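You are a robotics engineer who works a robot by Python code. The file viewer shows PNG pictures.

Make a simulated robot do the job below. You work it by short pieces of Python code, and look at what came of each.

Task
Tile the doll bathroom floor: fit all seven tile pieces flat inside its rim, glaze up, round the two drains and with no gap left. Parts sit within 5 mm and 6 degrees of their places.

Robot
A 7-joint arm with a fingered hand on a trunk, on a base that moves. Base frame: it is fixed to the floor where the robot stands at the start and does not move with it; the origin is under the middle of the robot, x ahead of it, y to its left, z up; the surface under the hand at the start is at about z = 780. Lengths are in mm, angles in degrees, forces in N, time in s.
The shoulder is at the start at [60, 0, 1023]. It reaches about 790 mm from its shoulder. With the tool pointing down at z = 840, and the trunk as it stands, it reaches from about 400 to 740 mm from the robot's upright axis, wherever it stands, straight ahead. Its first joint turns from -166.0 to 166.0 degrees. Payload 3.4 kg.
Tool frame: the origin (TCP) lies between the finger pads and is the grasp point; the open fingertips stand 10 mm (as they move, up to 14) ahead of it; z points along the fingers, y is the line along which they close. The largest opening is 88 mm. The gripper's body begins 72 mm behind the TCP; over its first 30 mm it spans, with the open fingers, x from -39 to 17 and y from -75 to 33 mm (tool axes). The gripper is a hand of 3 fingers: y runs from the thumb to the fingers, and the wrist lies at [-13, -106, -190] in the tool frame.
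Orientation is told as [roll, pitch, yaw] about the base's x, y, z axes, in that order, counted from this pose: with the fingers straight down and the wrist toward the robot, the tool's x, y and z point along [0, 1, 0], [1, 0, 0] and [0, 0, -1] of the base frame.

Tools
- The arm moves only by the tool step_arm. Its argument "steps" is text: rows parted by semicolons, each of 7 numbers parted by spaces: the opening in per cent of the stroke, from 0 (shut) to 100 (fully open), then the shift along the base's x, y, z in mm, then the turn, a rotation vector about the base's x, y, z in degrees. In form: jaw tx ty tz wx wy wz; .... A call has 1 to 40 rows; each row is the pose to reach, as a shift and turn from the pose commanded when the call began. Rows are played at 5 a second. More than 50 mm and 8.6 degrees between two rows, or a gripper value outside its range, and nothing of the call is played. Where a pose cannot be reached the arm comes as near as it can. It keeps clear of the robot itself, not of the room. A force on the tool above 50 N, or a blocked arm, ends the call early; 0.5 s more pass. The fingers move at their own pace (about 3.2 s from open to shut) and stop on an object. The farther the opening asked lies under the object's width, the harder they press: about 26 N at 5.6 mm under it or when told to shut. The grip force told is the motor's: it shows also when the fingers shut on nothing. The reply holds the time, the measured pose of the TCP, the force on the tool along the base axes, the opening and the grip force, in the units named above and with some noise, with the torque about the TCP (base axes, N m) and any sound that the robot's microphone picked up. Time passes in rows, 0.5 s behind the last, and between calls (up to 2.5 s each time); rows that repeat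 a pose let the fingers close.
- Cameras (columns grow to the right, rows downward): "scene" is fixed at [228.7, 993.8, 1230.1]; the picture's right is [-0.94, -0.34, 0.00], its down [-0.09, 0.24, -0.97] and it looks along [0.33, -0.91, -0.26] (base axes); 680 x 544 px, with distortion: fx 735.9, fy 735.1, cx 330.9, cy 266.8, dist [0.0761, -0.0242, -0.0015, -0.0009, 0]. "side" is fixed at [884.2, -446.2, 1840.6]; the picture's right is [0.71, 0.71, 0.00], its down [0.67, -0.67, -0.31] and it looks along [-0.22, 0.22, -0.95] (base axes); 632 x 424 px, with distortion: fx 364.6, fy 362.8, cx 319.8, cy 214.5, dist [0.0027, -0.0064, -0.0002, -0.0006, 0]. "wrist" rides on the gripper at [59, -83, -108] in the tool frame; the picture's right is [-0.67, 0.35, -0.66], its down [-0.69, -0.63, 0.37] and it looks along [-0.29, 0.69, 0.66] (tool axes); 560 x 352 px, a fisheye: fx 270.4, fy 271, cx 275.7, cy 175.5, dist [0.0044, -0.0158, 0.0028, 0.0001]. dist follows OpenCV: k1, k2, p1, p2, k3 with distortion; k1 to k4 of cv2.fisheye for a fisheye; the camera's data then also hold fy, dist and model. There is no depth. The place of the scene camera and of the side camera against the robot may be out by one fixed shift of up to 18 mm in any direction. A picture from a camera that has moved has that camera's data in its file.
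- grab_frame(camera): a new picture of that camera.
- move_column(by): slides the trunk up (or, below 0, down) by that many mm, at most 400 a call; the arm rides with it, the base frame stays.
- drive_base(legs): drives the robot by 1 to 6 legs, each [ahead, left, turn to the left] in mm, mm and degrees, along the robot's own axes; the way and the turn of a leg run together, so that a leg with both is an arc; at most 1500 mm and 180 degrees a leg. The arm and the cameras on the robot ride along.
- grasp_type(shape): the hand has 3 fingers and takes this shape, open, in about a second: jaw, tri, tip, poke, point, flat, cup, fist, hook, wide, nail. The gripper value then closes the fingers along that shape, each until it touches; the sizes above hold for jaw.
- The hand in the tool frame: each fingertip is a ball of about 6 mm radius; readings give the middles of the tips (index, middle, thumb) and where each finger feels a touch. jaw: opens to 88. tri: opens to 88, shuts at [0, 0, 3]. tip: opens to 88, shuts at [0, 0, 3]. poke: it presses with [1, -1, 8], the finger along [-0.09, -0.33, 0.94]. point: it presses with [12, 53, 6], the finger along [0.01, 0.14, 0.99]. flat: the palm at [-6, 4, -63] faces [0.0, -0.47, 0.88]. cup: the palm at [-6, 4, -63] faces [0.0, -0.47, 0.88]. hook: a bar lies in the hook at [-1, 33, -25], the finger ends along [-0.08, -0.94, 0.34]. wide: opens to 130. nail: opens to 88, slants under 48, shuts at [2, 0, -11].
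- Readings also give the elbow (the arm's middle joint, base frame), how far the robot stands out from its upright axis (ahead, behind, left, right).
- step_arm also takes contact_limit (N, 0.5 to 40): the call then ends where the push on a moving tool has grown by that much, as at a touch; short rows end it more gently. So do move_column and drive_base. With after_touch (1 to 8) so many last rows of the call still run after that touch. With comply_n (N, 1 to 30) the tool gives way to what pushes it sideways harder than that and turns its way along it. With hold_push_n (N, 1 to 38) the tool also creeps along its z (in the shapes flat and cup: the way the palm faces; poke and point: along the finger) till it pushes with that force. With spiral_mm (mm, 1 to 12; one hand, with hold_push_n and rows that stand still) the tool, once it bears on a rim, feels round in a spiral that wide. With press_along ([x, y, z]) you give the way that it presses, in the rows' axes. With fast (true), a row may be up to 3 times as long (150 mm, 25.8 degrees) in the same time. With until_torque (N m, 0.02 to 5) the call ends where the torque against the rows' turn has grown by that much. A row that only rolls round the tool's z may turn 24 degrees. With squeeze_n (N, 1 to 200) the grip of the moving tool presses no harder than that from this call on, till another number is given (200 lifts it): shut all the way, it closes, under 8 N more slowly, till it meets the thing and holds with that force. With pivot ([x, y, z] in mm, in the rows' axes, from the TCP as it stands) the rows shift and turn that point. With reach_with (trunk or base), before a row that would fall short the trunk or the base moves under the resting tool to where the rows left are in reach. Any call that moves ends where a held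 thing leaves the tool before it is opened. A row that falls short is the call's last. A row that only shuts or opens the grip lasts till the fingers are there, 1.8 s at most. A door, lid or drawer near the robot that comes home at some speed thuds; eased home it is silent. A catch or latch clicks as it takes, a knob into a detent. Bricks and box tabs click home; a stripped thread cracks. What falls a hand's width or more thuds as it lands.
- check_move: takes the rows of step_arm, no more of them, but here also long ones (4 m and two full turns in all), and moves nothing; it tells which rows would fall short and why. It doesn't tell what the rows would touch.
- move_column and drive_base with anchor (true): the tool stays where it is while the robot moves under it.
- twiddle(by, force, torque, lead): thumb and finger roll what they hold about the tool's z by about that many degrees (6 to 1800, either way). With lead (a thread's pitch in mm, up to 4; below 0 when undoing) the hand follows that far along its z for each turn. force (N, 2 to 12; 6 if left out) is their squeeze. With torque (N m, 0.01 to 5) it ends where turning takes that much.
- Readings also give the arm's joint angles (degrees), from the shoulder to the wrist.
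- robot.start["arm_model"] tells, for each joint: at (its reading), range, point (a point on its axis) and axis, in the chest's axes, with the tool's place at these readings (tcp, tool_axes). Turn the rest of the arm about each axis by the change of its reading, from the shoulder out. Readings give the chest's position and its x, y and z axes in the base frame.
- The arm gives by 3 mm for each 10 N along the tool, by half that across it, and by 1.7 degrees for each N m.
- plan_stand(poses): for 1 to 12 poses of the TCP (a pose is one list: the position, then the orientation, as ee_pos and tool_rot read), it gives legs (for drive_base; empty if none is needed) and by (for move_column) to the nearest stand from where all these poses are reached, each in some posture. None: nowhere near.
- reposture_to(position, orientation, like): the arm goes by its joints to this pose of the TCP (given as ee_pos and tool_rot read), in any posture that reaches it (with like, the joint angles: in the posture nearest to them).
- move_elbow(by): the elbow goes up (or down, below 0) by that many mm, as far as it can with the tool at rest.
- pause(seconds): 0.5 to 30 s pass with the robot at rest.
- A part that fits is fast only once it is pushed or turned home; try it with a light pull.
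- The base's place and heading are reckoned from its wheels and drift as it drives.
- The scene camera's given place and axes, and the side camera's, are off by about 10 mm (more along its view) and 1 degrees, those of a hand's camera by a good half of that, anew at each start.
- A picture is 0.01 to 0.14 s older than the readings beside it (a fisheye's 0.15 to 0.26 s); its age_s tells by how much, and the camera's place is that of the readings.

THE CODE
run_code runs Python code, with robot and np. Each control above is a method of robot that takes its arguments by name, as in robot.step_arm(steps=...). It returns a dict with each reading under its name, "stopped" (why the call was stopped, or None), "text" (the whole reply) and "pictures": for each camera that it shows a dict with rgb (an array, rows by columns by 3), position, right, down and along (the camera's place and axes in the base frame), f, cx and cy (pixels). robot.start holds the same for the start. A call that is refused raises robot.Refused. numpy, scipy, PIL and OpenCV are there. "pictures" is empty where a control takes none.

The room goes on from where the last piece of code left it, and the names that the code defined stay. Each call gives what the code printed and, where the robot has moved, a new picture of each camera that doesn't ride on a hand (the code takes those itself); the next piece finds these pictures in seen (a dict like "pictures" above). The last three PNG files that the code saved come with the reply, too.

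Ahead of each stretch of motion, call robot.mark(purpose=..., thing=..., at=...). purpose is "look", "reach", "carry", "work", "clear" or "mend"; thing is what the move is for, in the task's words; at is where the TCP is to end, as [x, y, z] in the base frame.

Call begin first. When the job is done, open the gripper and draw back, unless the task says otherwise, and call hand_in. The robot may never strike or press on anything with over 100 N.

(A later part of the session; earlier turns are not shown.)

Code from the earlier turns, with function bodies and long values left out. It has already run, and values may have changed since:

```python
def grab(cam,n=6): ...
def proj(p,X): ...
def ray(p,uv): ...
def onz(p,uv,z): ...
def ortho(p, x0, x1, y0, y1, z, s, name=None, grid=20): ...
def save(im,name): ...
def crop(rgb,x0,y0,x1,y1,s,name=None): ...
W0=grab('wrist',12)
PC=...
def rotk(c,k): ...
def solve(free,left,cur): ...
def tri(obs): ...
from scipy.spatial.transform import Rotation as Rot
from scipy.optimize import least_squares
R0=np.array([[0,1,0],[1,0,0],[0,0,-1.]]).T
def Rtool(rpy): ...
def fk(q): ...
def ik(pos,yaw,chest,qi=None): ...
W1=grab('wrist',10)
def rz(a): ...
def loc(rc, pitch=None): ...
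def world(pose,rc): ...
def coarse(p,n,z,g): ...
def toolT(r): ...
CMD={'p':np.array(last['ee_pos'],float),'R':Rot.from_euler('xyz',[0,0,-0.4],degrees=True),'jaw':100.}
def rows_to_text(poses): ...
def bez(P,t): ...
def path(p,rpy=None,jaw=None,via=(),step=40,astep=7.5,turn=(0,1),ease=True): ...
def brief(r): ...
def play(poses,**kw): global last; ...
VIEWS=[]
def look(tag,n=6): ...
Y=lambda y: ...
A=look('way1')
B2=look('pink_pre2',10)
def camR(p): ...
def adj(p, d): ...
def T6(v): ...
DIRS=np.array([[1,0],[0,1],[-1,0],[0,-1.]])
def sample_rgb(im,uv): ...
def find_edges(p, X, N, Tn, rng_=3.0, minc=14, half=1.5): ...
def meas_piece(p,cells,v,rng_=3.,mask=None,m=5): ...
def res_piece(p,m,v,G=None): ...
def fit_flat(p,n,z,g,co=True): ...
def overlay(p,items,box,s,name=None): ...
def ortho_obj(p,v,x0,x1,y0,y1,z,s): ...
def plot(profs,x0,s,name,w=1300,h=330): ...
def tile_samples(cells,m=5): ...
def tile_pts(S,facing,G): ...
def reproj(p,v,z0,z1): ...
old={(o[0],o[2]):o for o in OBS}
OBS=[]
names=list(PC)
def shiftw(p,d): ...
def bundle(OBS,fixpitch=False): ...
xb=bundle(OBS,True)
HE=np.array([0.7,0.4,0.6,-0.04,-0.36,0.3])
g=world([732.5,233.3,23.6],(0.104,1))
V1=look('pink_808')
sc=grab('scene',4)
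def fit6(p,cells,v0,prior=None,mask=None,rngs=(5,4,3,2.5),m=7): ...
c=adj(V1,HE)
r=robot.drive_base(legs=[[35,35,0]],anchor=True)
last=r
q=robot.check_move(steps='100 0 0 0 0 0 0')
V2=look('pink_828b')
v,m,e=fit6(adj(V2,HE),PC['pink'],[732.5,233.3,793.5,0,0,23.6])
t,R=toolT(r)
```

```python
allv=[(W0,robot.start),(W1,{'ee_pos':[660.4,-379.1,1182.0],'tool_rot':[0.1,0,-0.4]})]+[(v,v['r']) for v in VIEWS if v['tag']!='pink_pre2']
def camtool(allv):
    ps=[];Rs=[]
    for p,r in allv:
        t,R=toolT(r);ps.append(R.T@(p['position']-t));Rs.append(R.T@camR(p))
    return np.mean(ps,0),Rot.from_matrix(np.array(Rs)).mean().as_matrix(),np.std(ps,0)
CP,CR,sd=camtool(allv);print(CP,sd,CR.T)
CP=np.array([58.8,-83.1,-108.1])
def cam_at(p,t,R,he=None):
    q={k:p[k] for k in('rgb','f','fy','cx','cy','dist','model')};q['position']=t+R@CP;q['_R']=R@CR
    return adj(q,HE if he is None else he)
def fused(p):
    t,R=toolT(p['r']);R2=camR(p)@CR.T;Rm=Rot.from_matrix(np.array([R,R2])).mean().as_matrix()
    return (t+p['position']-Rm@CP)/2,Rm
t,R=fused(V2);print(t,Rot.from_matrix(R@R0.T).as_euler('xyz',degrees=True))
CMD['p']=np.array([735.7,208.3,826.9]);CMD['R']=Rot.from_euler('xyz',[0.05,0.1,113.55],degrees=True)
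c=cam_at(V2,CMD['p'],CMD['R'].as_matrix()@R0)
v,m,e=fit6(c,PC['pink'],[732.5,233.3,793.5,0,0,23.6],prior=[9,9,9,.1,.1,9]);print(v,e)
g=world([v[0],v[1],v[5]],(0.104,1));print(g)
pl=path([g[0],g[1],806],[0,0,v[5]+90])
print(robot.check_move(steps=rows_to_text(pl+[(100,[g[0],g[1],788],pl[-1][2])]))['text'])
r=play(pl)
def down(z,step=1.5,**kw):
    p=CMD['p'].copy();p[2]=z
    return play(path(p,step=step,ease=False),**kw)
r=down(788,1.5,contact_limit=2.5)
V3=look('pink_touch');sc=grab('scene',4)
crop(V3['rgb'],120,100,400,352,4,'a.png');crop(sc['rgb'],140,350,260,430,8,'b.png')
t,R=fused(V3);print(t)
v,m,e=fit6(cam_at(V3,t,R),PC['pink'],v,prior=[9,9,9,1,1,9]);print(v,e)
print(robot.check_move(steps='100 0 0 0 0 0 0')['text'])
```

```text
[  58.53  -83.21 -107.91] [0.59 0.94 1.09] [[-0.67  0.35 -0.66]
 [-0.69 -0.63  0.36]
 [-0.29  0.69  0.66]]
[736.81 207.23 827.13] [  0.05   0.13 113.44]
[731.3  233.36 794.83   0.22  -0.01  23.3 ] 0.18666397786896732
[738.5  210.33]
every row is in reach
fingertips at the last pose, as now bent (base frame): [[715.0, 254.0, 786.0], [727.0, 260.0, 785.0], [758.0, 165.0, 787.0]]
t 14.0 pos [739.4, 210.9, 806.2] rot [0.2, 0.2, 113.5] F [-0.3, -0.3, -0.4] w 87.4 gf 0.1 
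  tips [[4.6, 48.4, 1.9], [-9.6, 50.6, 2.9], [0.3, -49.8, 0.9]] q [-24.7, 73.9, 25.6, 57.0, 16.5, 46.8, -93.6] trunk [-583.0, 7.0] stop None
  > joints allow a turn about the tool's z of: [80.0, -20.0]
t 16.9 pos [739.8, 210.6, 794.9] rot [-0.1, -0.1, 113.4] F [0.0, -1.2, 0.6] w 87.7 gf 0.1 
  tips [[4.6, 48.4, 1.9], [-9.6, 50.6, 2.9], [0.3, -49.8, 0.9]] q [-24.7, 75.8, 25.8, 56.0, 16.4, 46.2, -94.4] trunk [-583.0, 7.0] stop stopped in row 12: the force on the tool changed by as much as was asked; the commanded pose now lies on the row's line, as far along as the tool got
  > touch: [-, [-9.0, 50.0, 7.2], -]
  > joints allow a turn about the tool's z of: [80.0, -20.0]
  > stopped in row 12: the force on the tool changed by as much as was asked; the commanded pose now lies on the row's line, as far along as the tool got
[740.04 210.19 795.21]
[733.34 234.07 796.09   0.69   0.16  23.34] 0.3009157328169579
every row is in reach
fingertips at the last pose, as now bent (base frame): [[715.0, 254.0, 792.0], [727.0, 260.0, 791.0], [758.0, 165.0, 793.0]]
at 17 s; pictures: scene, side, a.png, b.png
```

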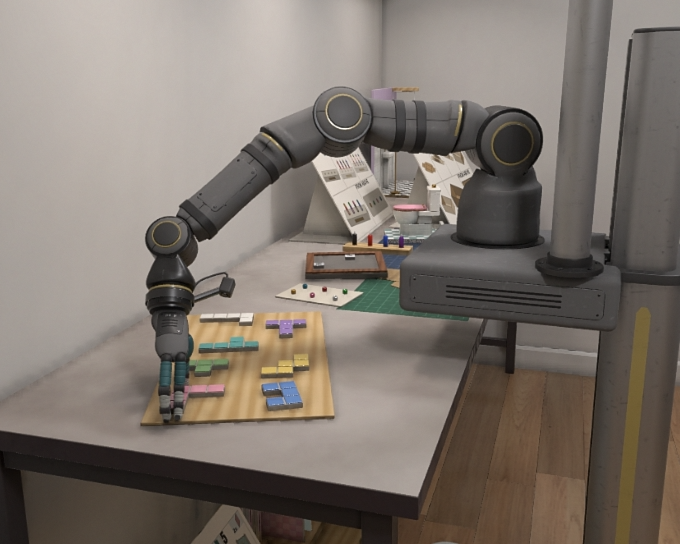

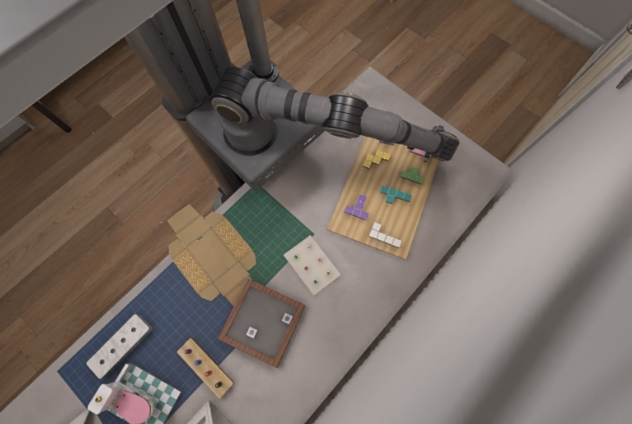

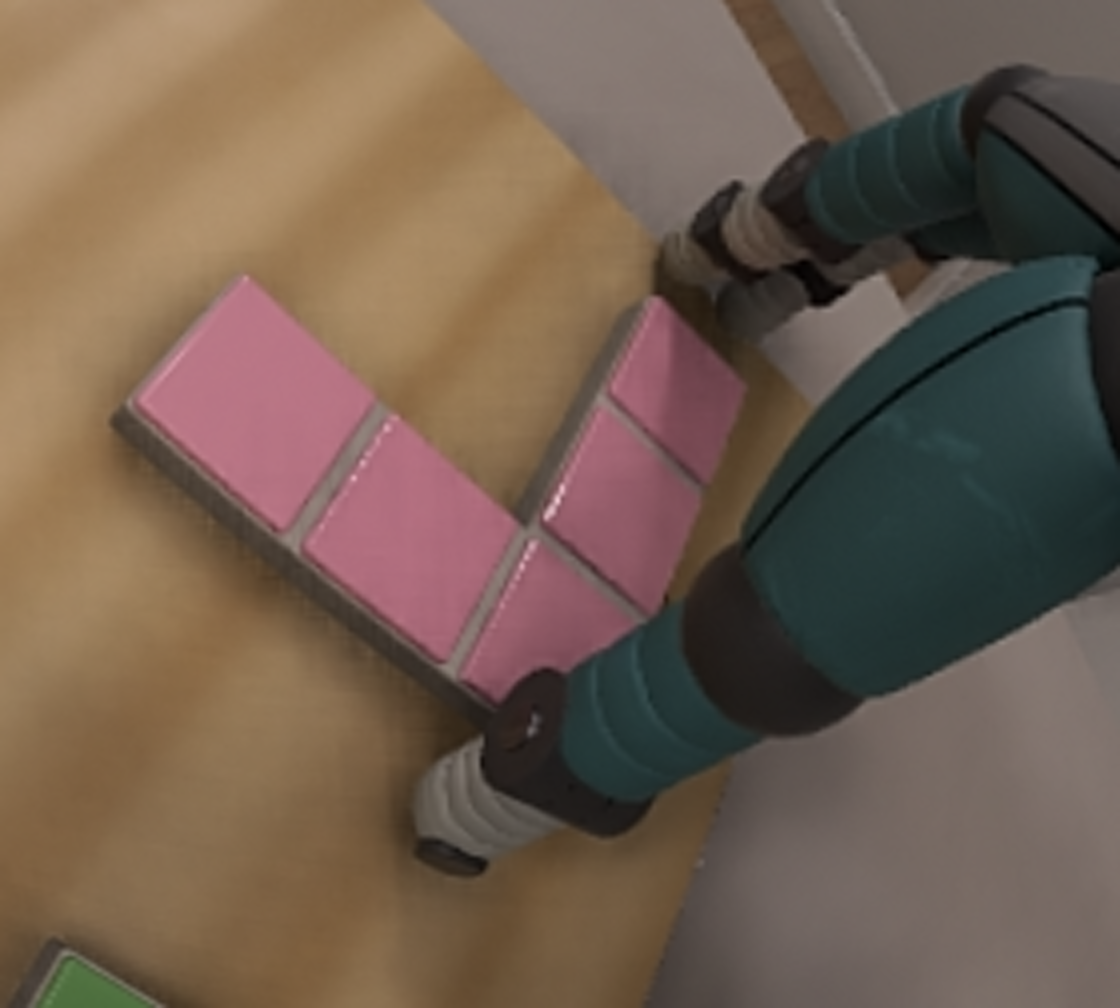

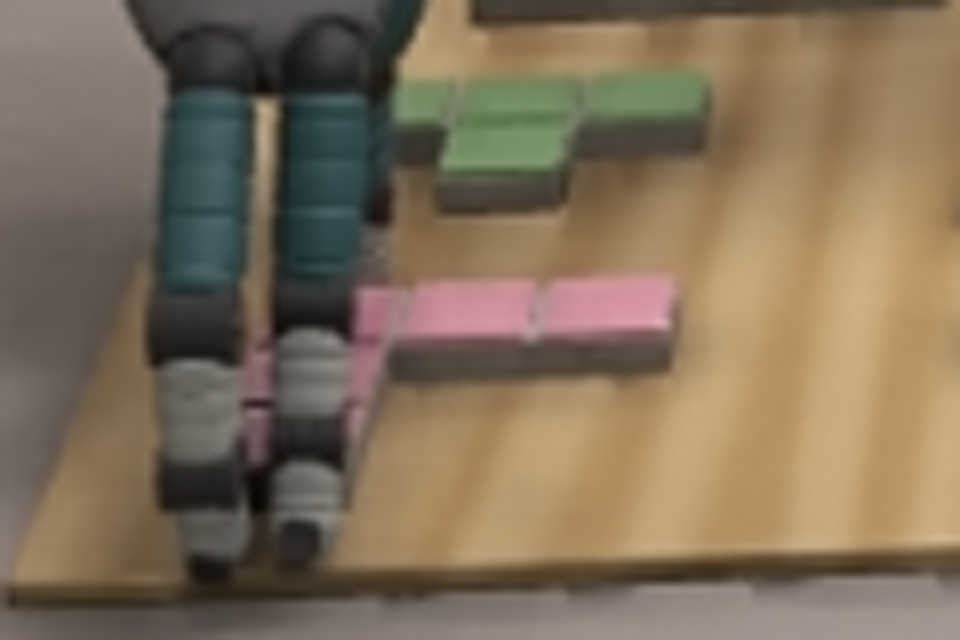

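```python
KEY='fingertips at the last pose, as now bent (base frame)'
def sync(n=4):
    est=[];R=CMD['R'].as_matrix()@R0;tips=np.array(last['fingertips'])@R.T
    for k in range(n):
        d=k/n
        q=robot.check_move(steps='%.1f %f %f %f 0 0 0'%(CMD['jaw'],d,d,d))
        est.append(np.array(q[KEY])-d-tips)
    est=np.array(est);CMD['p']=est.mean((0,1));return CMD['p'],est.std((0,1))
def play(poses,**kw):
    global last
    r=robot.step_arm(steps=rows_to_text(poses),**kw); last=r
    CMD['jaw'],CMD['p'],CMD['R']=poses[-1][0],np.array(poses[-1][1],float),poses[-1][2]
    brief(r)
    if r['stopped'] or 'out of reach' in r['text']:
        Rm=Rot.from_euler('xyz',r['tool_rot'],degrees=True)
        if (Rm*CMD['R'].inv()).magnitude()>0.02: CMD['R']=Rm
        print('  sync',*sync())
    return r
def okay(r): return not r['stopped'] and 'out of reach' not in r['text']
CMD['R']=Y(113.3);print(sync())
p=CMD['p'].copy();p[2]=796.7
r=play([(94,p,CMD['R']),(88,p,CMD['R']),(88,p,CMD['R'])])
V4=look('pink_near')
def intool(p,n,v,prior=(9,9,9,2,2,9),mask=None):
    t,R=CMD['p'],CMD['R'].as_matrix()@R0
    c=cam_at(p,t,R);v,m,e=fit6(c,PC[n],v,prior=prior,mask=mask)
    Ro,to=T6(v);tips=(np.array(p['r']['fingertips'])@R.T+t-to)@Ro
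    print(n,'pose',v,'err',round(e,2),len(m['uv']),'\n tips in piece frame',tips.round(1).tolist());return v,m,c
v,m,c=intool(V4,'pink',v)
overlay(c,[('pts',m['uv'],(0,255,255))],(120,130,340,330),5,'a.png');
```

```text
(array([738.34, 210.53, 793.77]), array([0.4 , 0.63, 0.28]))
t 18.4 pos [738.0, 210.6, 796.5] rot [-0.1, 0.2, 113.4] F [0.3, 0.6, -0.8] w 78.7 gf 10.4 
  tips [[5.2, 40.9, 4.9], [-8.9, 42.5, 3.8], [0.8, -38.5, 4.6]] q [-24.7, 75.2, 25.8, 56.6, 16.4, 46.1, -94.2] trunk [-583.0, 7.0] stop None
  > mean force: [0.02, 0.22, 0.5]
  > touch: [[5.0, 37.4, 2.8], -, [0.2, -34.5, 1.8]]
  > joints allow a turn about the tool's z of: [80.0, -20.0]
pink pose [728.29 238.37 795.01   0.67   0.01  25.1 ] err 0.3 126 
 tips in piece frame [[-6.6, 11.5, -3.3], [7.5, 12.7, -2.3], [-4.7, -68.0, -2.1]]
at 18 s; pictures: scene, side, a.png
```

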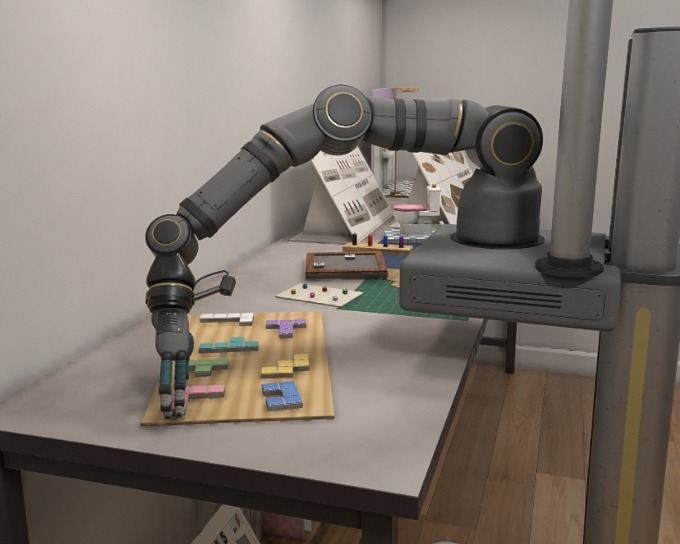

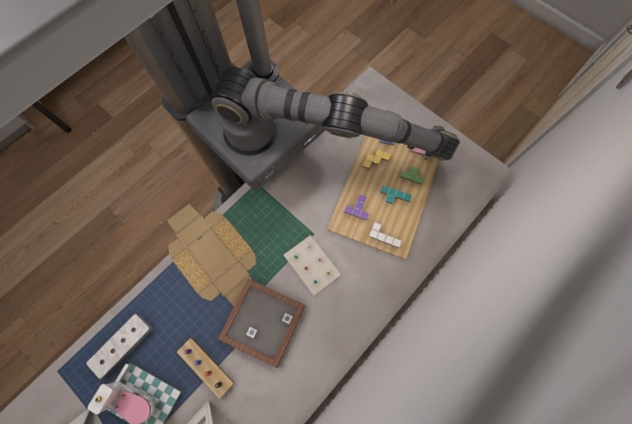

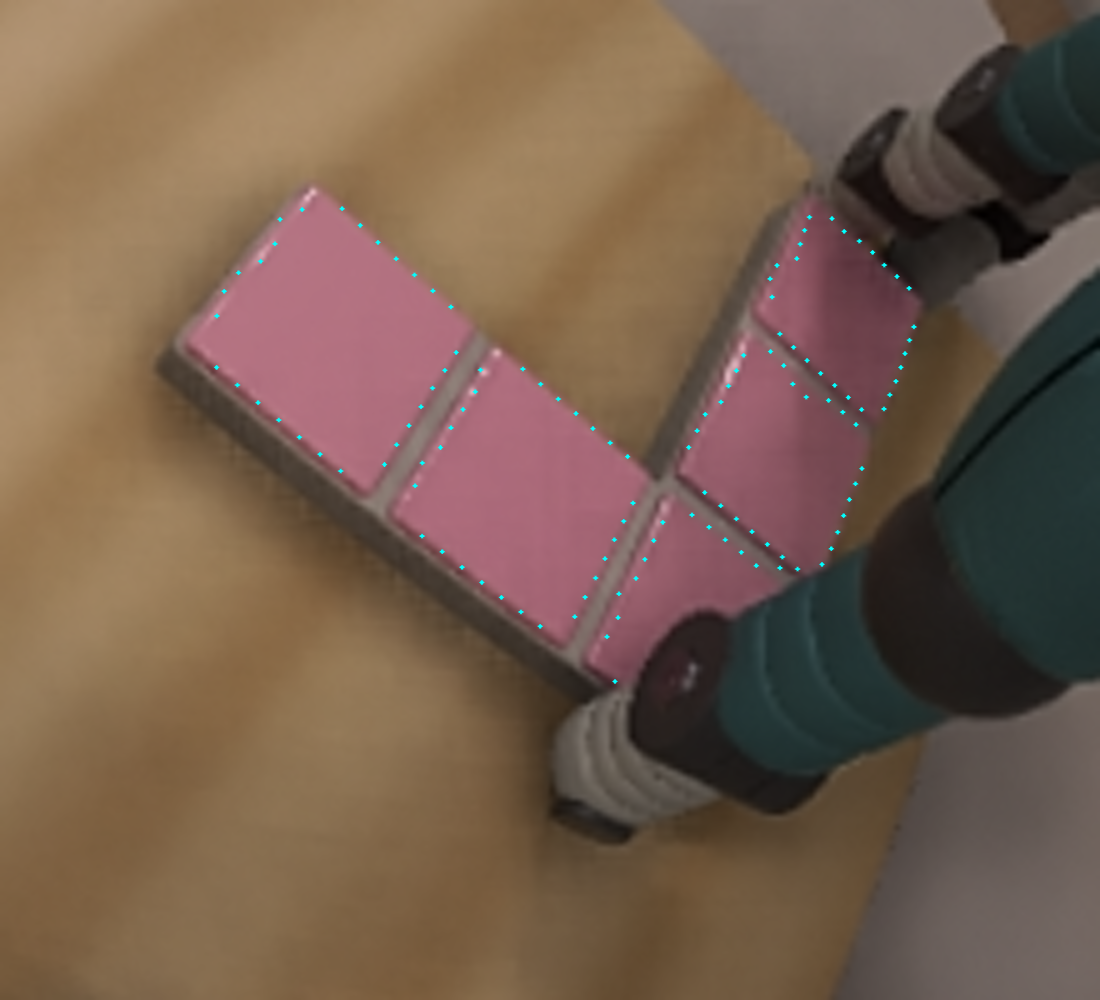

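```python
r=play([(0,CMD['p'],CMD['R'])],squeeze_n=14)
V5=look('pink_grip')
v,m,c=intool(V5,'pink',v)
overlay(c,[('pts',m['uv'],(0,255,255))],(120,130,340,330),5,'a.png');
sc=grab('scene',4);crop(sc['rgb'],140,350,260,430,8,'b.png');
```

```text
t 19.3 pos [738.1, 210.5, 796.2] rot [-0.1, 0.2, 113.4] F [-0.3, 0.1, -0.3] w 74.4 gf 14.6 
  tips [[5.0, 40.1, 4.2], [-8.4, 40.9, 2.8], [0.2, -37.8, 4.0]] q [-24.7, 75.3, 25.8, 56.6, 16.4, 46.1, -94.2] trunk [-583.0, 7.0] stop None
  > mean force: [-0.21, 0.07, 0.19]
  > touch: [[4.7, 37.5, 1.7], [-9.9, 37.1, 2.9], [0.2, -34.4, 1.9]]
  > joints allow a turn about the tool's z of: [80.0, -20.0]
pink pose [728.86 238.25 795.39   0.39   0.36  24.9 ] err 0.36 127 
 tips in piece frame [[-6.9, 11.1, -3.0], [6.5, 11.5, -1.5], [-4.3, -66.9, -2.3]]
at 19 s; pictures: scene, side, a.png, b.png
```

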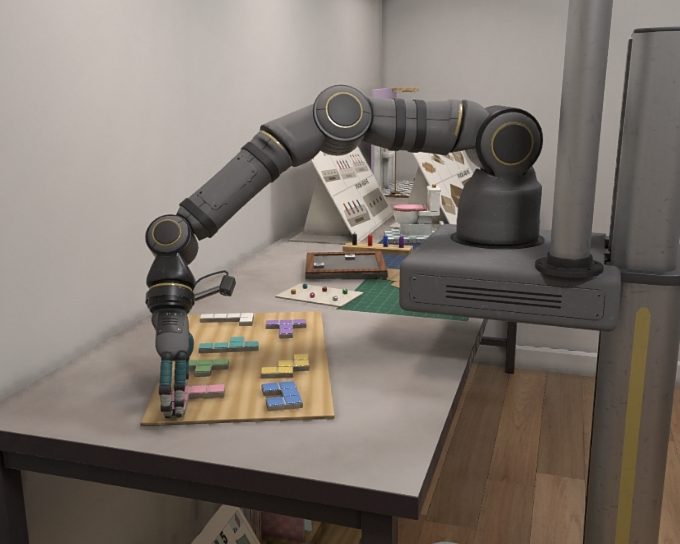

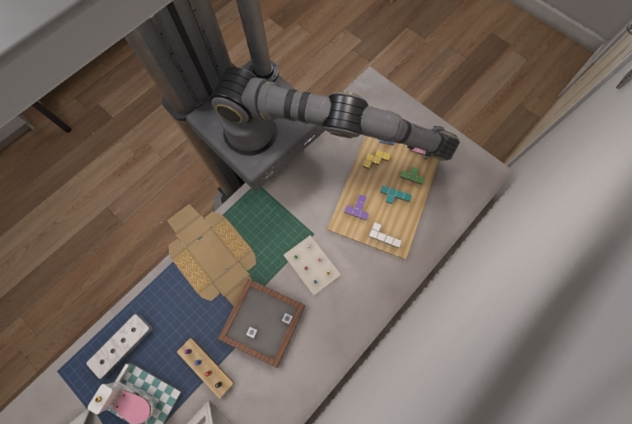

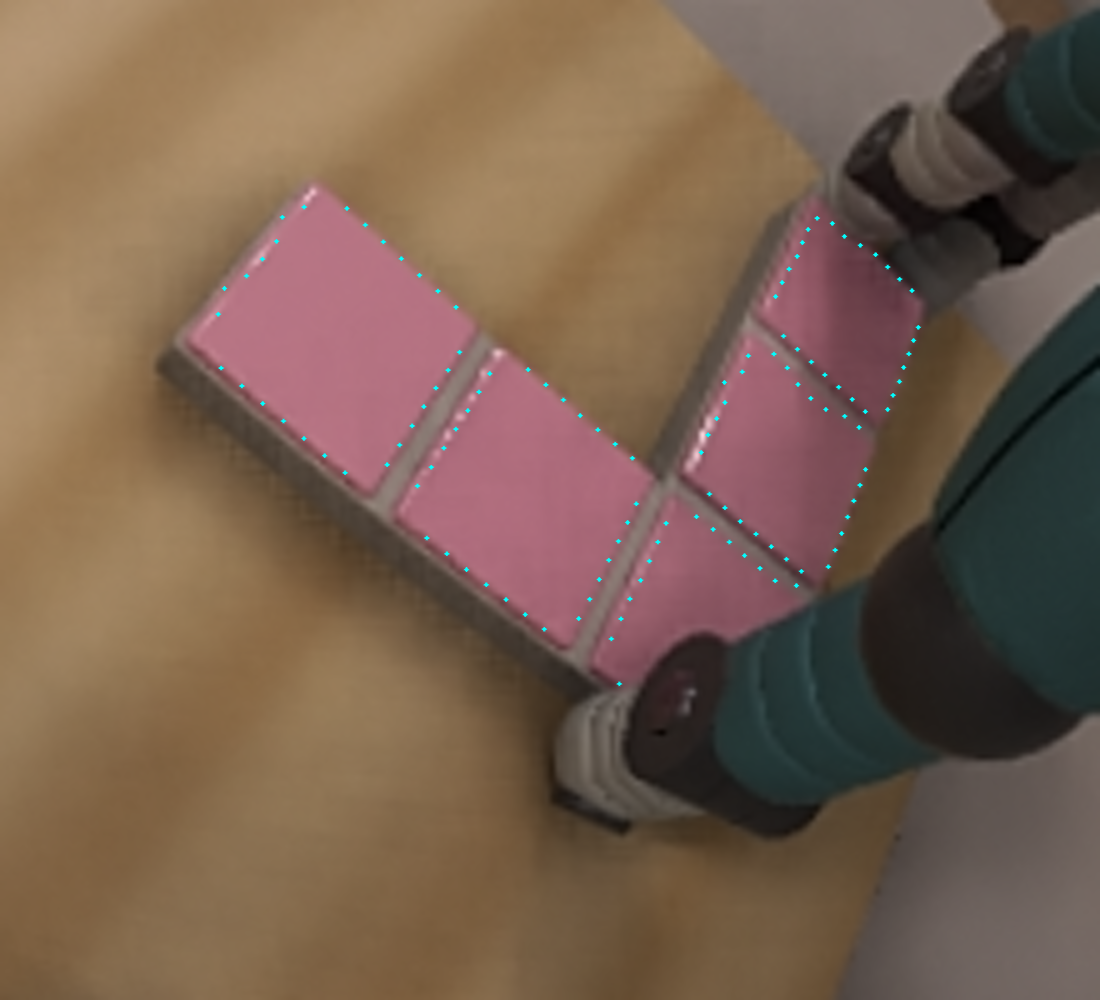

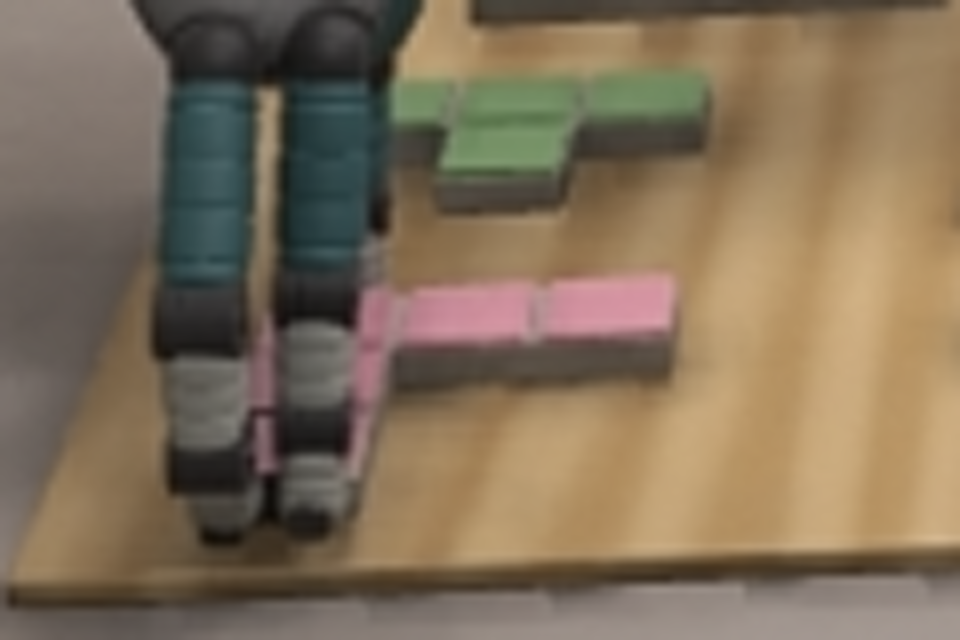

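```python
robot.mark(purpose='carry',thing='pink tile piece',at=[719,-590,808])
p=CMD['p'].copy();v_pink_grip=v.copy();grip_cmd=dict(CMD)
r=play([(0,p+[0,0,d],CMD['R']) for d in(3,9,18,30,45)])
V6=look('pink_lift')
v,m,c=intool(V6,'pink',v+[0,0,45,0,0,0],prior=(9,9,9,9,9,9))
overlay(c,[('pts',m['uv'],(0,255,255))],(0,0,560,352),2,'a.png');
pl=path([715,-570,870],[0,0,-70],via=[[780,190,930],[940,-190,960],[760,-520,930]],turn=(0.02,.96),step=42,astep=7.8)
print(len(pl));print([(p.round(0).tolist(),round(R.as_euler('xyz',degrees=True)[2])) for j,p,R in pl])
print(robot.check_move(steps=rows_to_text(pl))['text'])
```

```text
t 21.0 pos [738.3, 211.8, 840.9] rot [0.0, 0.2, 113.4] F [-0.4, 0.9, 0.1] w 73.6 gf 14.3 
  tips [[5.0, 40.1, 4.2], [-10.5, 40.7, 2.5], [0.2, -37.8, 4.0]] q [-23.9, 68.4, 26.3, 60.8, 16.4, 47.9, -91.4] trunk [-583.0, 7.0] stop None
  > touch: [[4.9, 37.1, 4.0], [-10.4, 36.8, 2.9], [-0.7, -34.0, 2.9]]
  > joints allow a turn about the tool's z of: [160.0, -20.0]
pink pose [728.75 238.06 838.32   0.3  -10.63  23.92] err 0.23 125 
 tips in piece frame [[-7.0, 11.1, 0.4], [8.6, 11.5, -0.8], [-3.1, -66.9, 0.3]]
27
[([744.0, 206.0, 852.0], 113), ([755.0, 192.0, 867.0], 109), ([769.0, 165.0, 882.0], 101), ([781.0, 136.0, 894.0], 93), ([792.0, 105.0, 902.0], 86), ([801.0, 73.0, 910.0], 78), ([809.0, 41.0, 915.0], 70), ([815.0, 8.0, 920.0], 62), ([821.0, -26.0, 924.0], 54), ([824.0, -59.0, 927.0], 47), ([827.0, -93.0, 929.0], 39), ([828.0, -127.0, 931.0], 31), ([829.0, -161.0, 932.0], 23), ([828.0, -194.0, 932.0], 16), ([825.0, -228.0, 932.0], 8), ([822.0, -262.0, 931.0], 0), ([817.0, -295.0, 930.0], -8), ([811.0, -329.0, 928.0], -16), ([804.0, -362.0, 925.0], -23), ([796.0, -394.0, 922.0], -31), ([786.0, -427.0, 918.0], -39), ([775.0, -458.0, 912.0], -47), ([762.0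, -489.0, 906.0], -55), ([748.0, -519.0, 898.0], -62), ([732.0, -546.0, 887.0], -70), ([721.0, -563.0, 877.0], -70), ([715.0, -570.0, 870.0], -70)]
would fall short: row 25, 26, 27 (row 25: the arm is stretched; short by 20.0 mm and 199.0 degrees; another posture of the arm reaches the last pose; with reach_with the robot looks for a place from which the rows are in reach)
fingertips at the last pose, as now bent (base frame): [[733.0, -606.0, 866.0], [720.0, -612.0, 867.0], [702.0, -534.0, 866.0]]
at 21 s; pictures: scene, side, a.png
```

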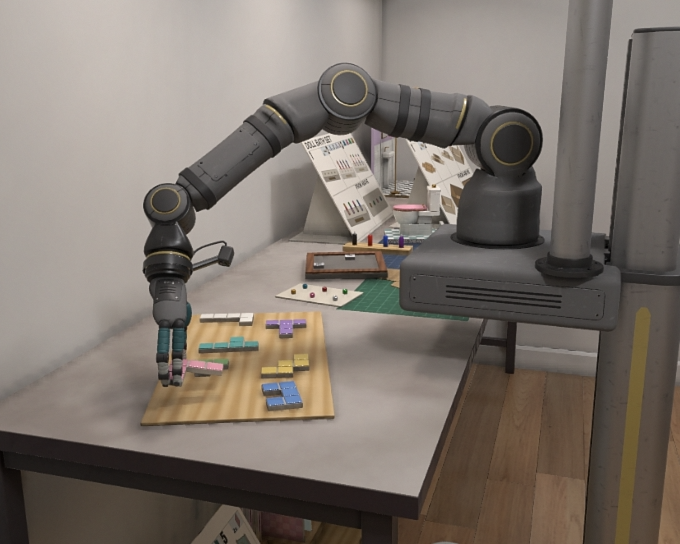

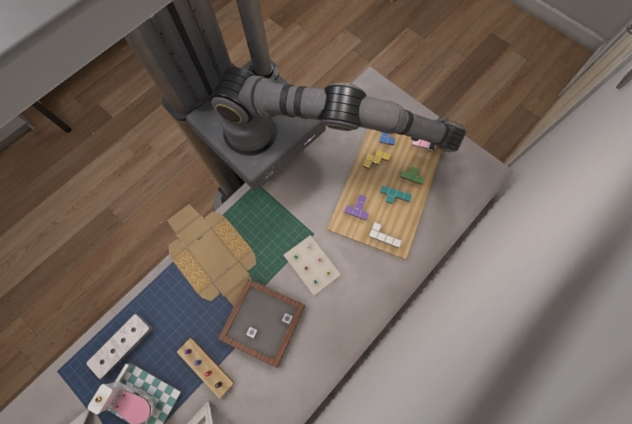

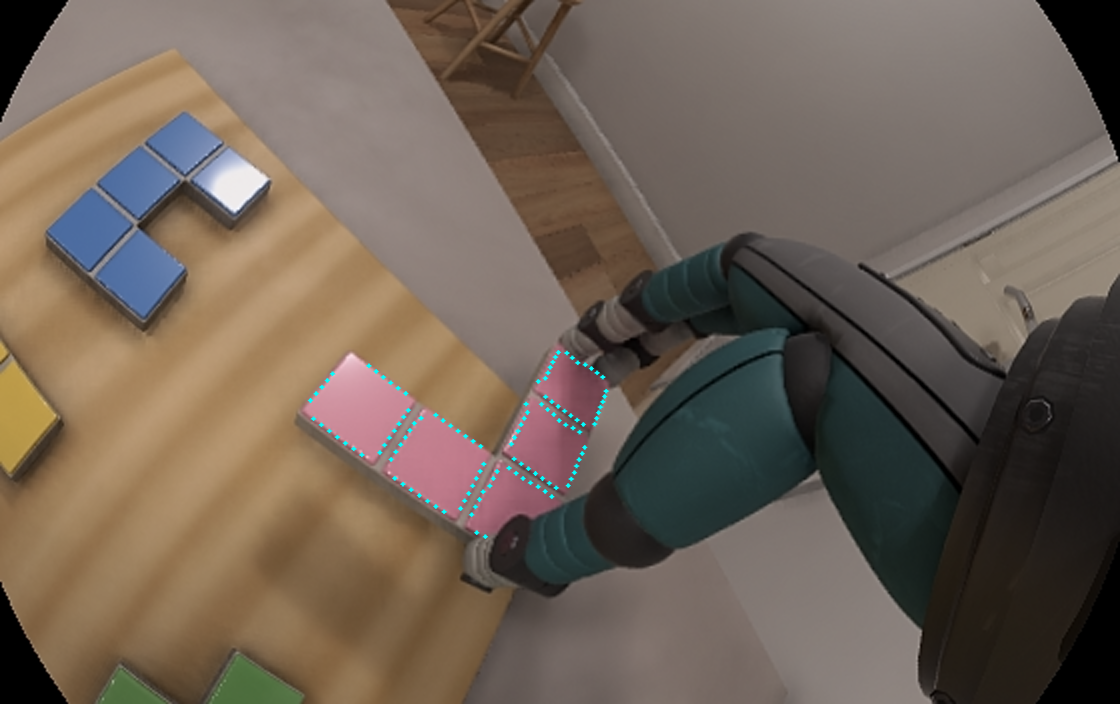

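```python
V7=look('pink_lift2',8)
v7,m,c=intool(V7,'pink',v,prior=(9,9,9,9,9,9))
save(np.hstack([crop(V5['rgb'],220,130,340,310,5),crop(V7['rgb'],220,130,340,310,5)]),'a.png')
sc=grab('scene',8);crop(sc['rgb'],150,330,240,410,11,'b.png');
print(robot.step_arm.__doc__)
print([a for a in dir(robot) if not a.startswith('_')])
```

```text
pink pose [728.74 238.04 838.34   0.27 -10.61  23.93] err 0.22 125 
 tips in piece frame [[-7.0, 11.1, 0.4], [8.6, 11.5, -0.8], [-3.1, -66.8, 0.2]]
None
['Refused', 'start']
at 21 s; pictures: a.png, b.png
```

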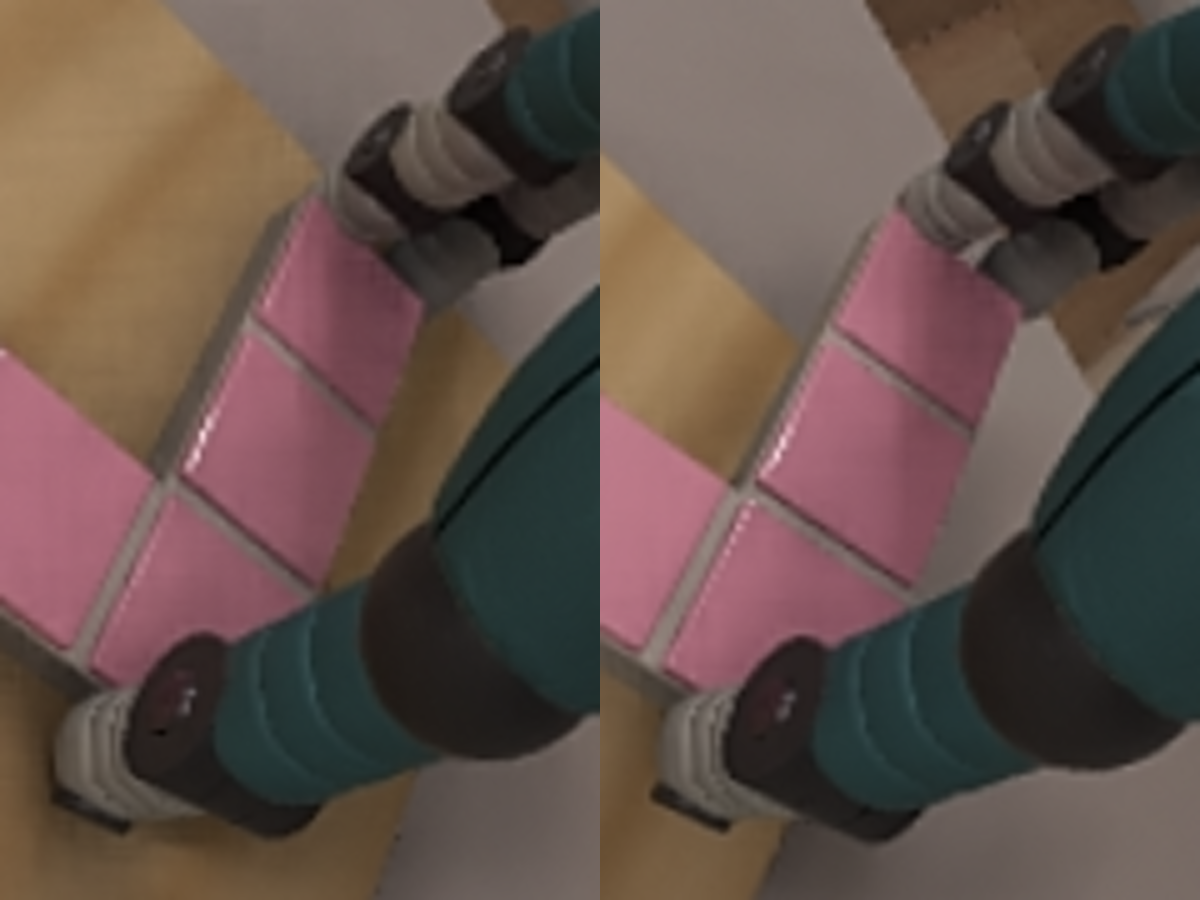

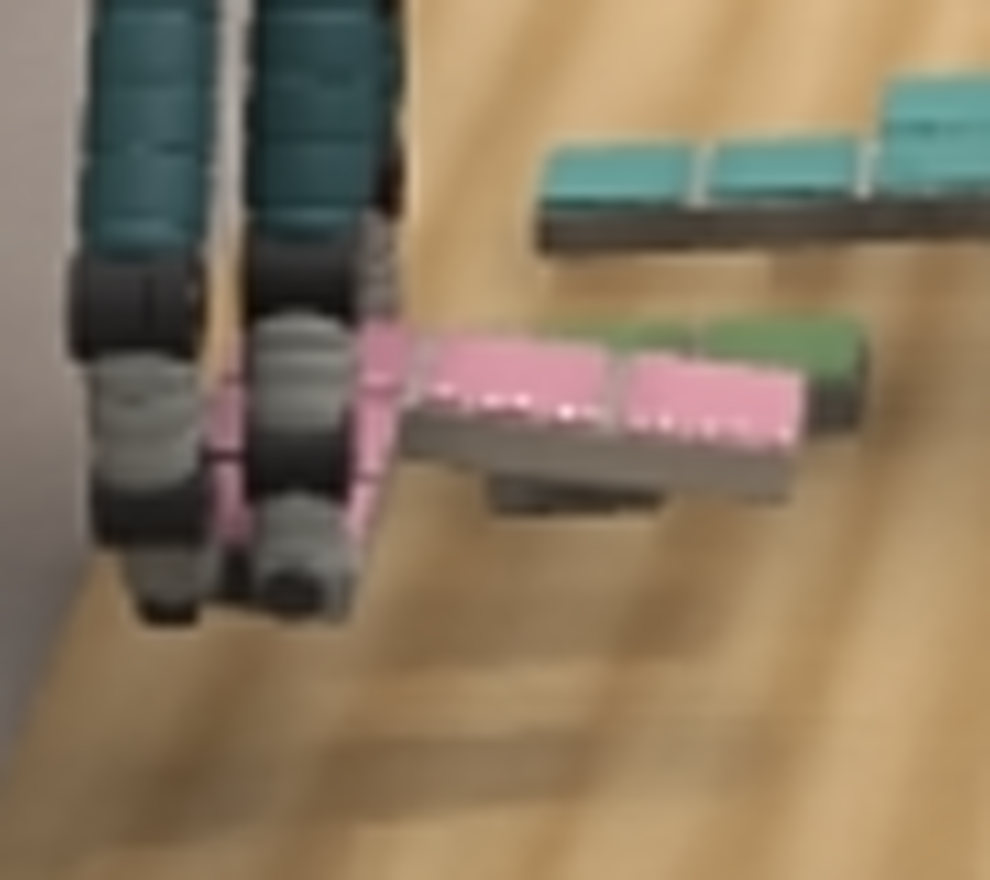

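```python
robot.mark(purpose='mend',thing='pink tile piece',at=[738,210,799])
p=CMD['p'].copy()
pl=[(0,np.r_[p[:2],z],CMD['R']) for z in(837,832,827,822,817,813,810,807.5,805,803,801,799.5)]
r=play(pl,contact_limit=4)
V8=look('pink_down');v,m,c=intool(V8,'pink',v_pink_grip,prior=(9,9,9,9,9,9))
overlay(c,[('pts',m['uv'],(0,255,255))],(120,130,340,330),5,'a.png');
```

```text
t 23.8 pos [739.1, 210.0, 800.3] rot [0.0, 0.2, 113.4] F [0.0, 0.1, 0.7] w 72.6 gf 14.7 
  tips [[5.0, 40.1, 4.2], [-10.5, 40.7, 2.5], [-0.3, -38.2, 2.7]] q [-24.6, 75.0, 26.1, 56.6, 15.8, 46.4, -93.7] trunk [-583.0, 7.0] stop None
  > touch: [[4.7, 37.0, 4.1], [-10.0, 37.2, 3.3], [0.6, -33.6, 3.3]]
  > joints allow a turn about the tool's z of: [80.0, -20.0]
pink pose [728.55 237.59 796.69  -0.25  -3.31  23.84] err 0.27 128 
 tips in piece frame [[-6.7, 11.4, -1.0], [8.9, 11.9, -0.2], [-2.0, -66.9, -0.1]]
at 24 s; pictures: scene, side, a.png
```

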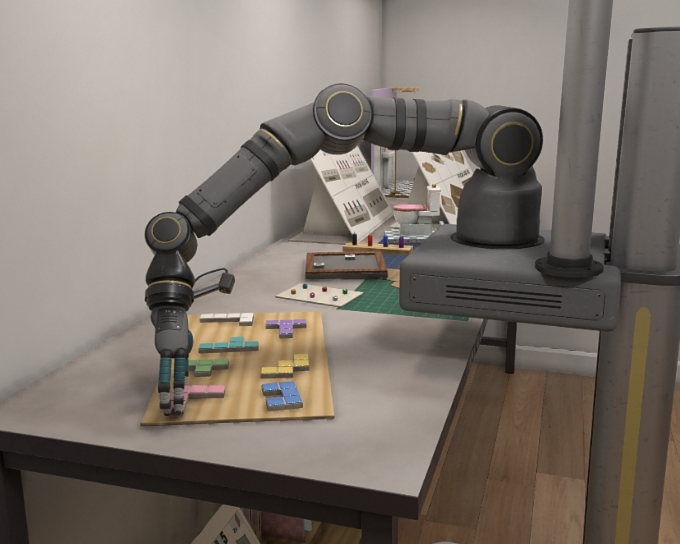

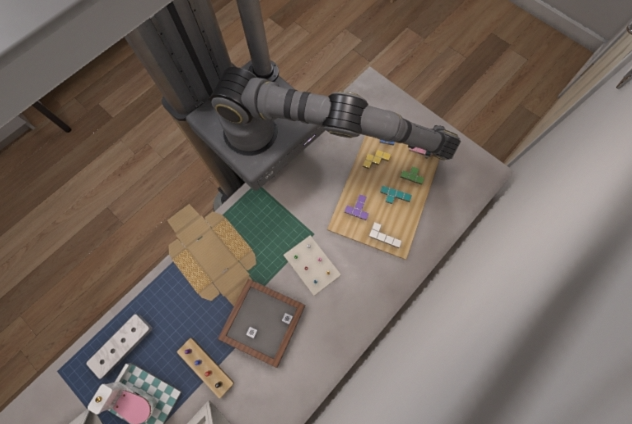

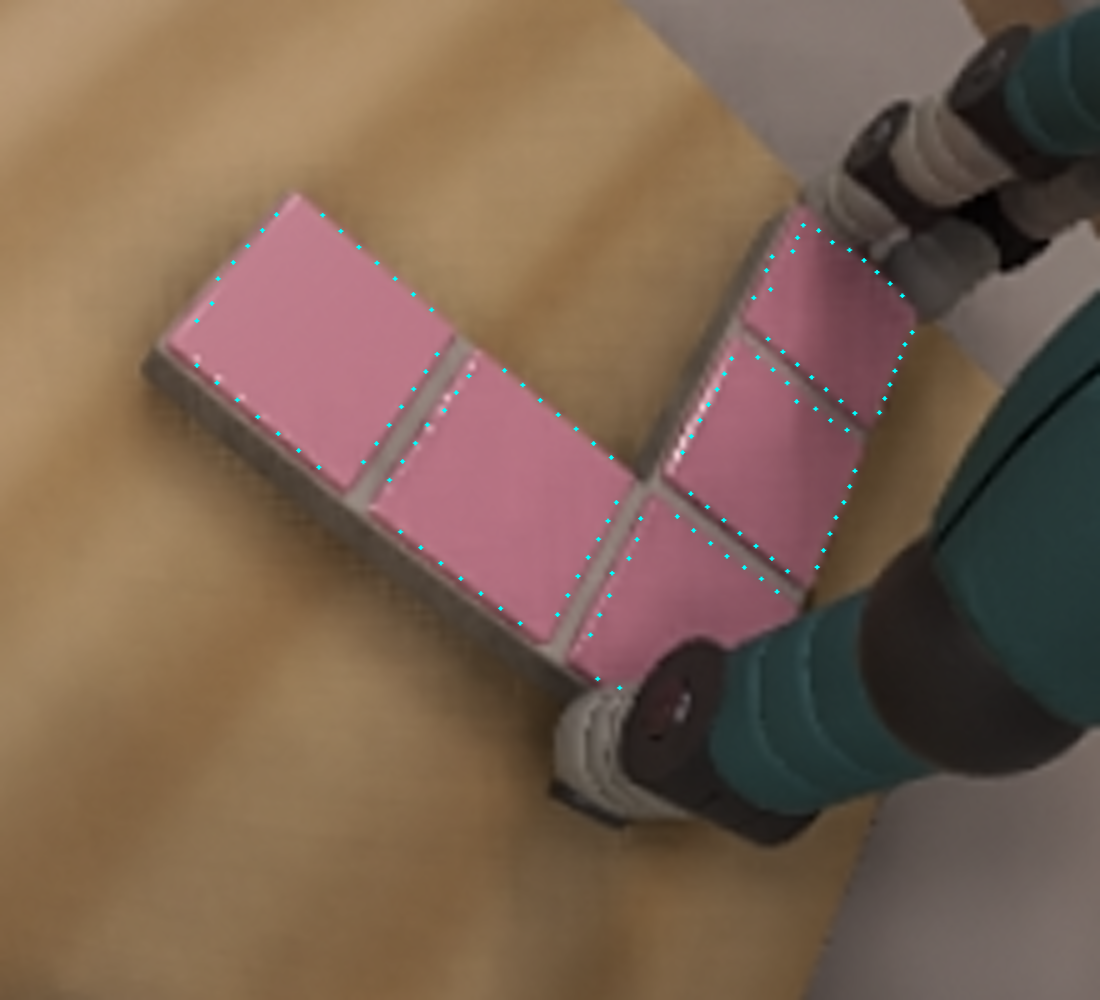

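```python
p=CMD['p'].copy();p[2]=798.3
CP=np.array([58.8,-83.1,-108.1]);CPN=CP.copy();CP=CPN+[1.8,-4.0,0.3]
def fused(p):
    t,R=toolT(p['r']);R2=camR(p)@CR.T;Rm=Rot.from_matrix(np.array([R,R2])).mean().as_matrix()
    return (t+p['position']-Rm@CPN)/2,Rm
v,m,c=intool(V8,'pink',v+[0,-4.4,0,0,0,0],prior=(9,9,9,9,9,9))
g=world([v[0],v[1],v[5]],(28/24,2+1.2/24));print(g)
robot.mark(purpose='mend',thing='pink tile piece',at=[g[0],g[1],798])
Rr=CMD['R']
pl=[(0,p,Rr),(100,p,Rr),(100,p+[0,0,5],Rr),(100,p+[0,0,13],Rr)]
for k in range(1,7):
    a=k/6;pl.append((100-52*a,np.r_[p[:2]*(1-a)+g*a,816],Rr))
pl.append(pl[-1])
r=play(pl)
V9=look('pink_pre3');v,m,c=intool(V9,'pink',[v[0],v[1],795,0,0,v[5]],prior=(9,9,9,.5,.5,9))
overlay(c,[('pts',m['uv'],(0,255,255))],(120,130,340,330),5,'a.png');
sc=grab('scene',8);crop(sc['rgb'],150,340,240,420,11,'b.png');
```

```text
pink pose [728.48 233.2  796.4   -0.25  -3.31  23.84] err 0.28 128 
 tips in piece frame [[-4.8, 15.4, -0.8], [10.8, 15.9, 0.0], [-0.2, -62.9, 0.1]]
[722.75 176.88]
t 27.7 pos [723.2, 176.2, 816.7] rot [-0.1, 0.2, 113.4] F [-0.3, -0.1, 0.3] w 39.4 gf 0.1 
  tips [[5.4, 25.8, 3.1], [-8.9, 25.4, 3.0], [0.2, -25.8, 1.3]] q [-17.7, 66.0, 28.4, 73.0, 16.8, 41.2, -96.9] trunk [-583.0, 7.0] stop None
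  > joints allow a turn about the tool's z of: [180.0, -40.0]
pink pose [727.09 235.9  792.8    1.68  -0.09  24.49] err 0.33 107 
 tips in piece frame [[-33.2, -25.4, 20.9], [-19.0, -26.1, 21.0], [-29.1, -77.0, 24.2]]
at 28 s; pictures: scene, side, a.png, b.png
```

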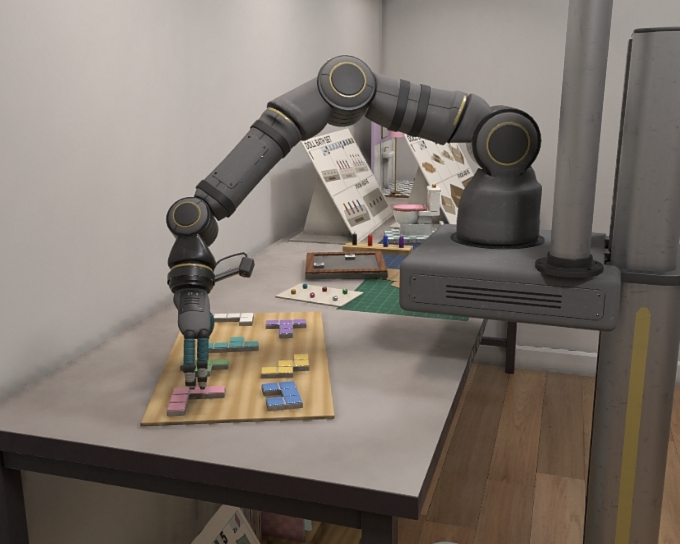

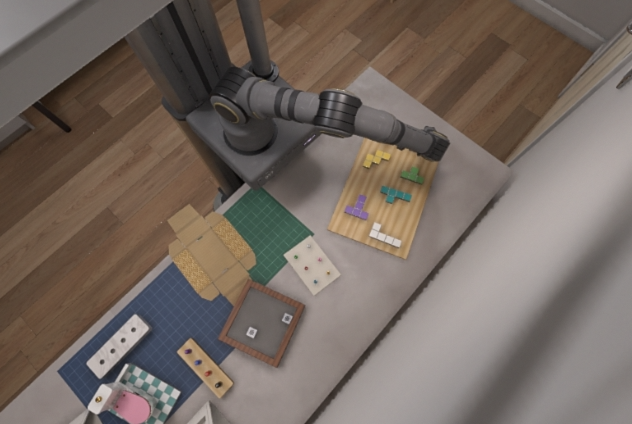

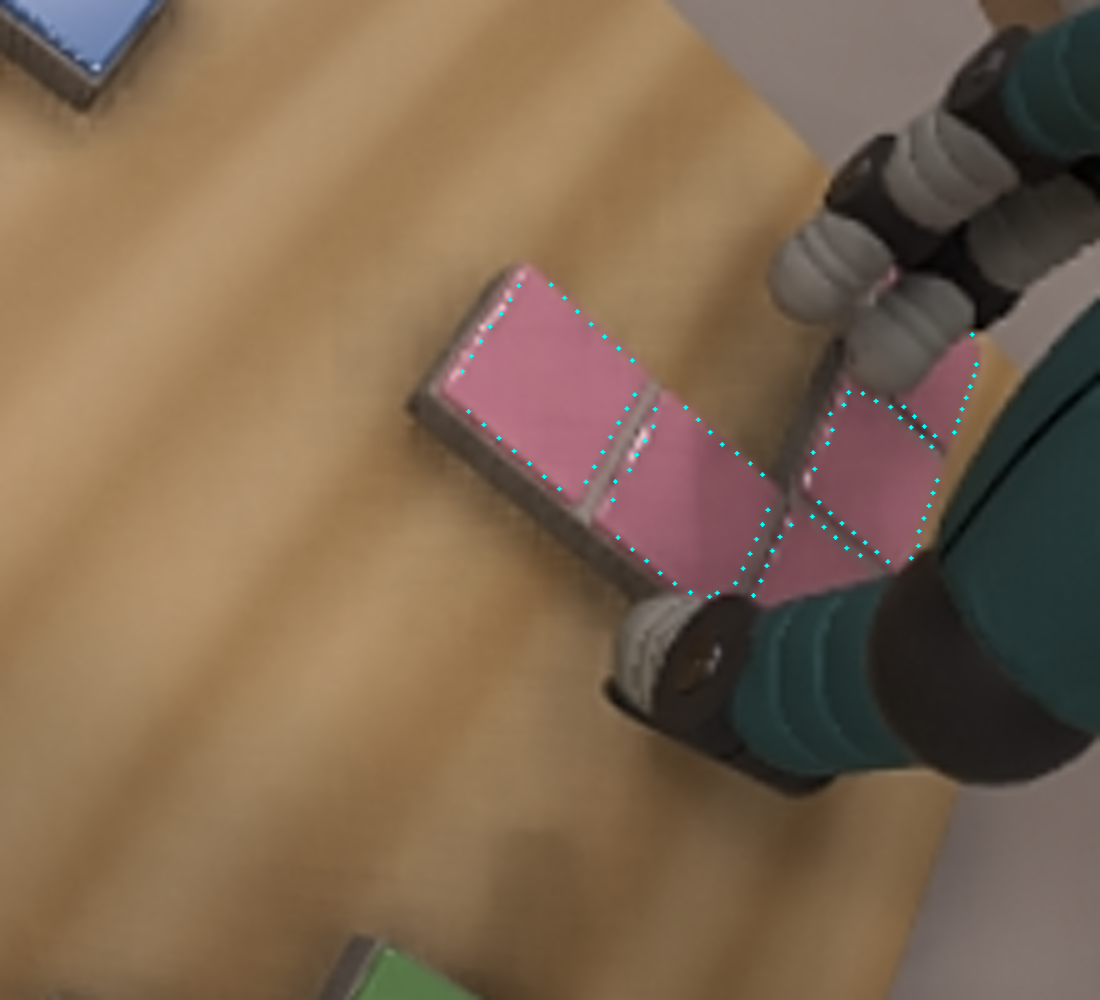

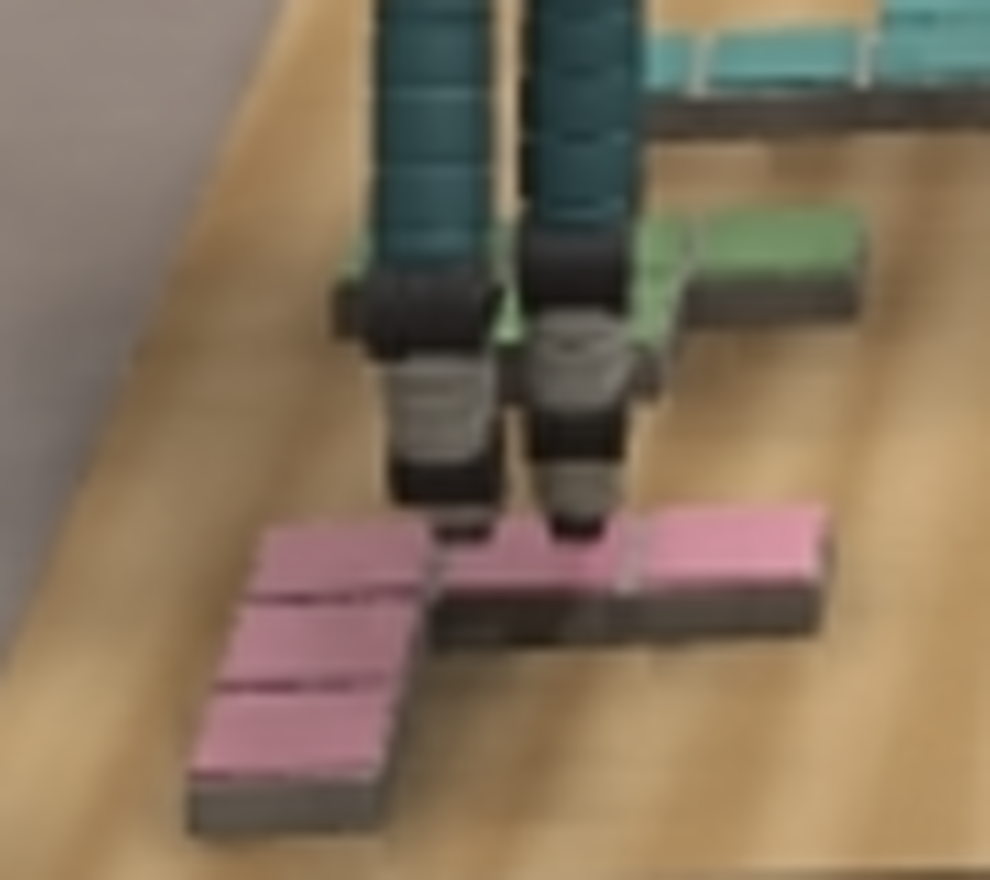

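```python
t,R=fused(V3);c=cam_at(V3,t,R)
v3,m,e=fit6(c,PC['pink'],[733.3,229.7,795.8,0,0,23.3],prior=[9,9,9,.01,.01,9]);print(v3,e)
o=ortho_obj(c,v3,-70,20,-70,20,0,10);save(o,'a.png')
plot([o[:,610:680].mean(1),o[140:280].mean(0),o[600:760].mean(0),o[:,380:500].mean(1)],-20,10,'b.png',h=280)
crop(V3['rgb'],140,160,260,280,9,'c.png');print((c['position']-v3[:3])@T6(v3)[0])
```

```text
[733.26 229.3  795.91   0.     0.    23.29] 0.328808117758569
[ -60.74 -107.26  106.9 ]
at 28 s; pictures: a.png, b.png, c.png
```

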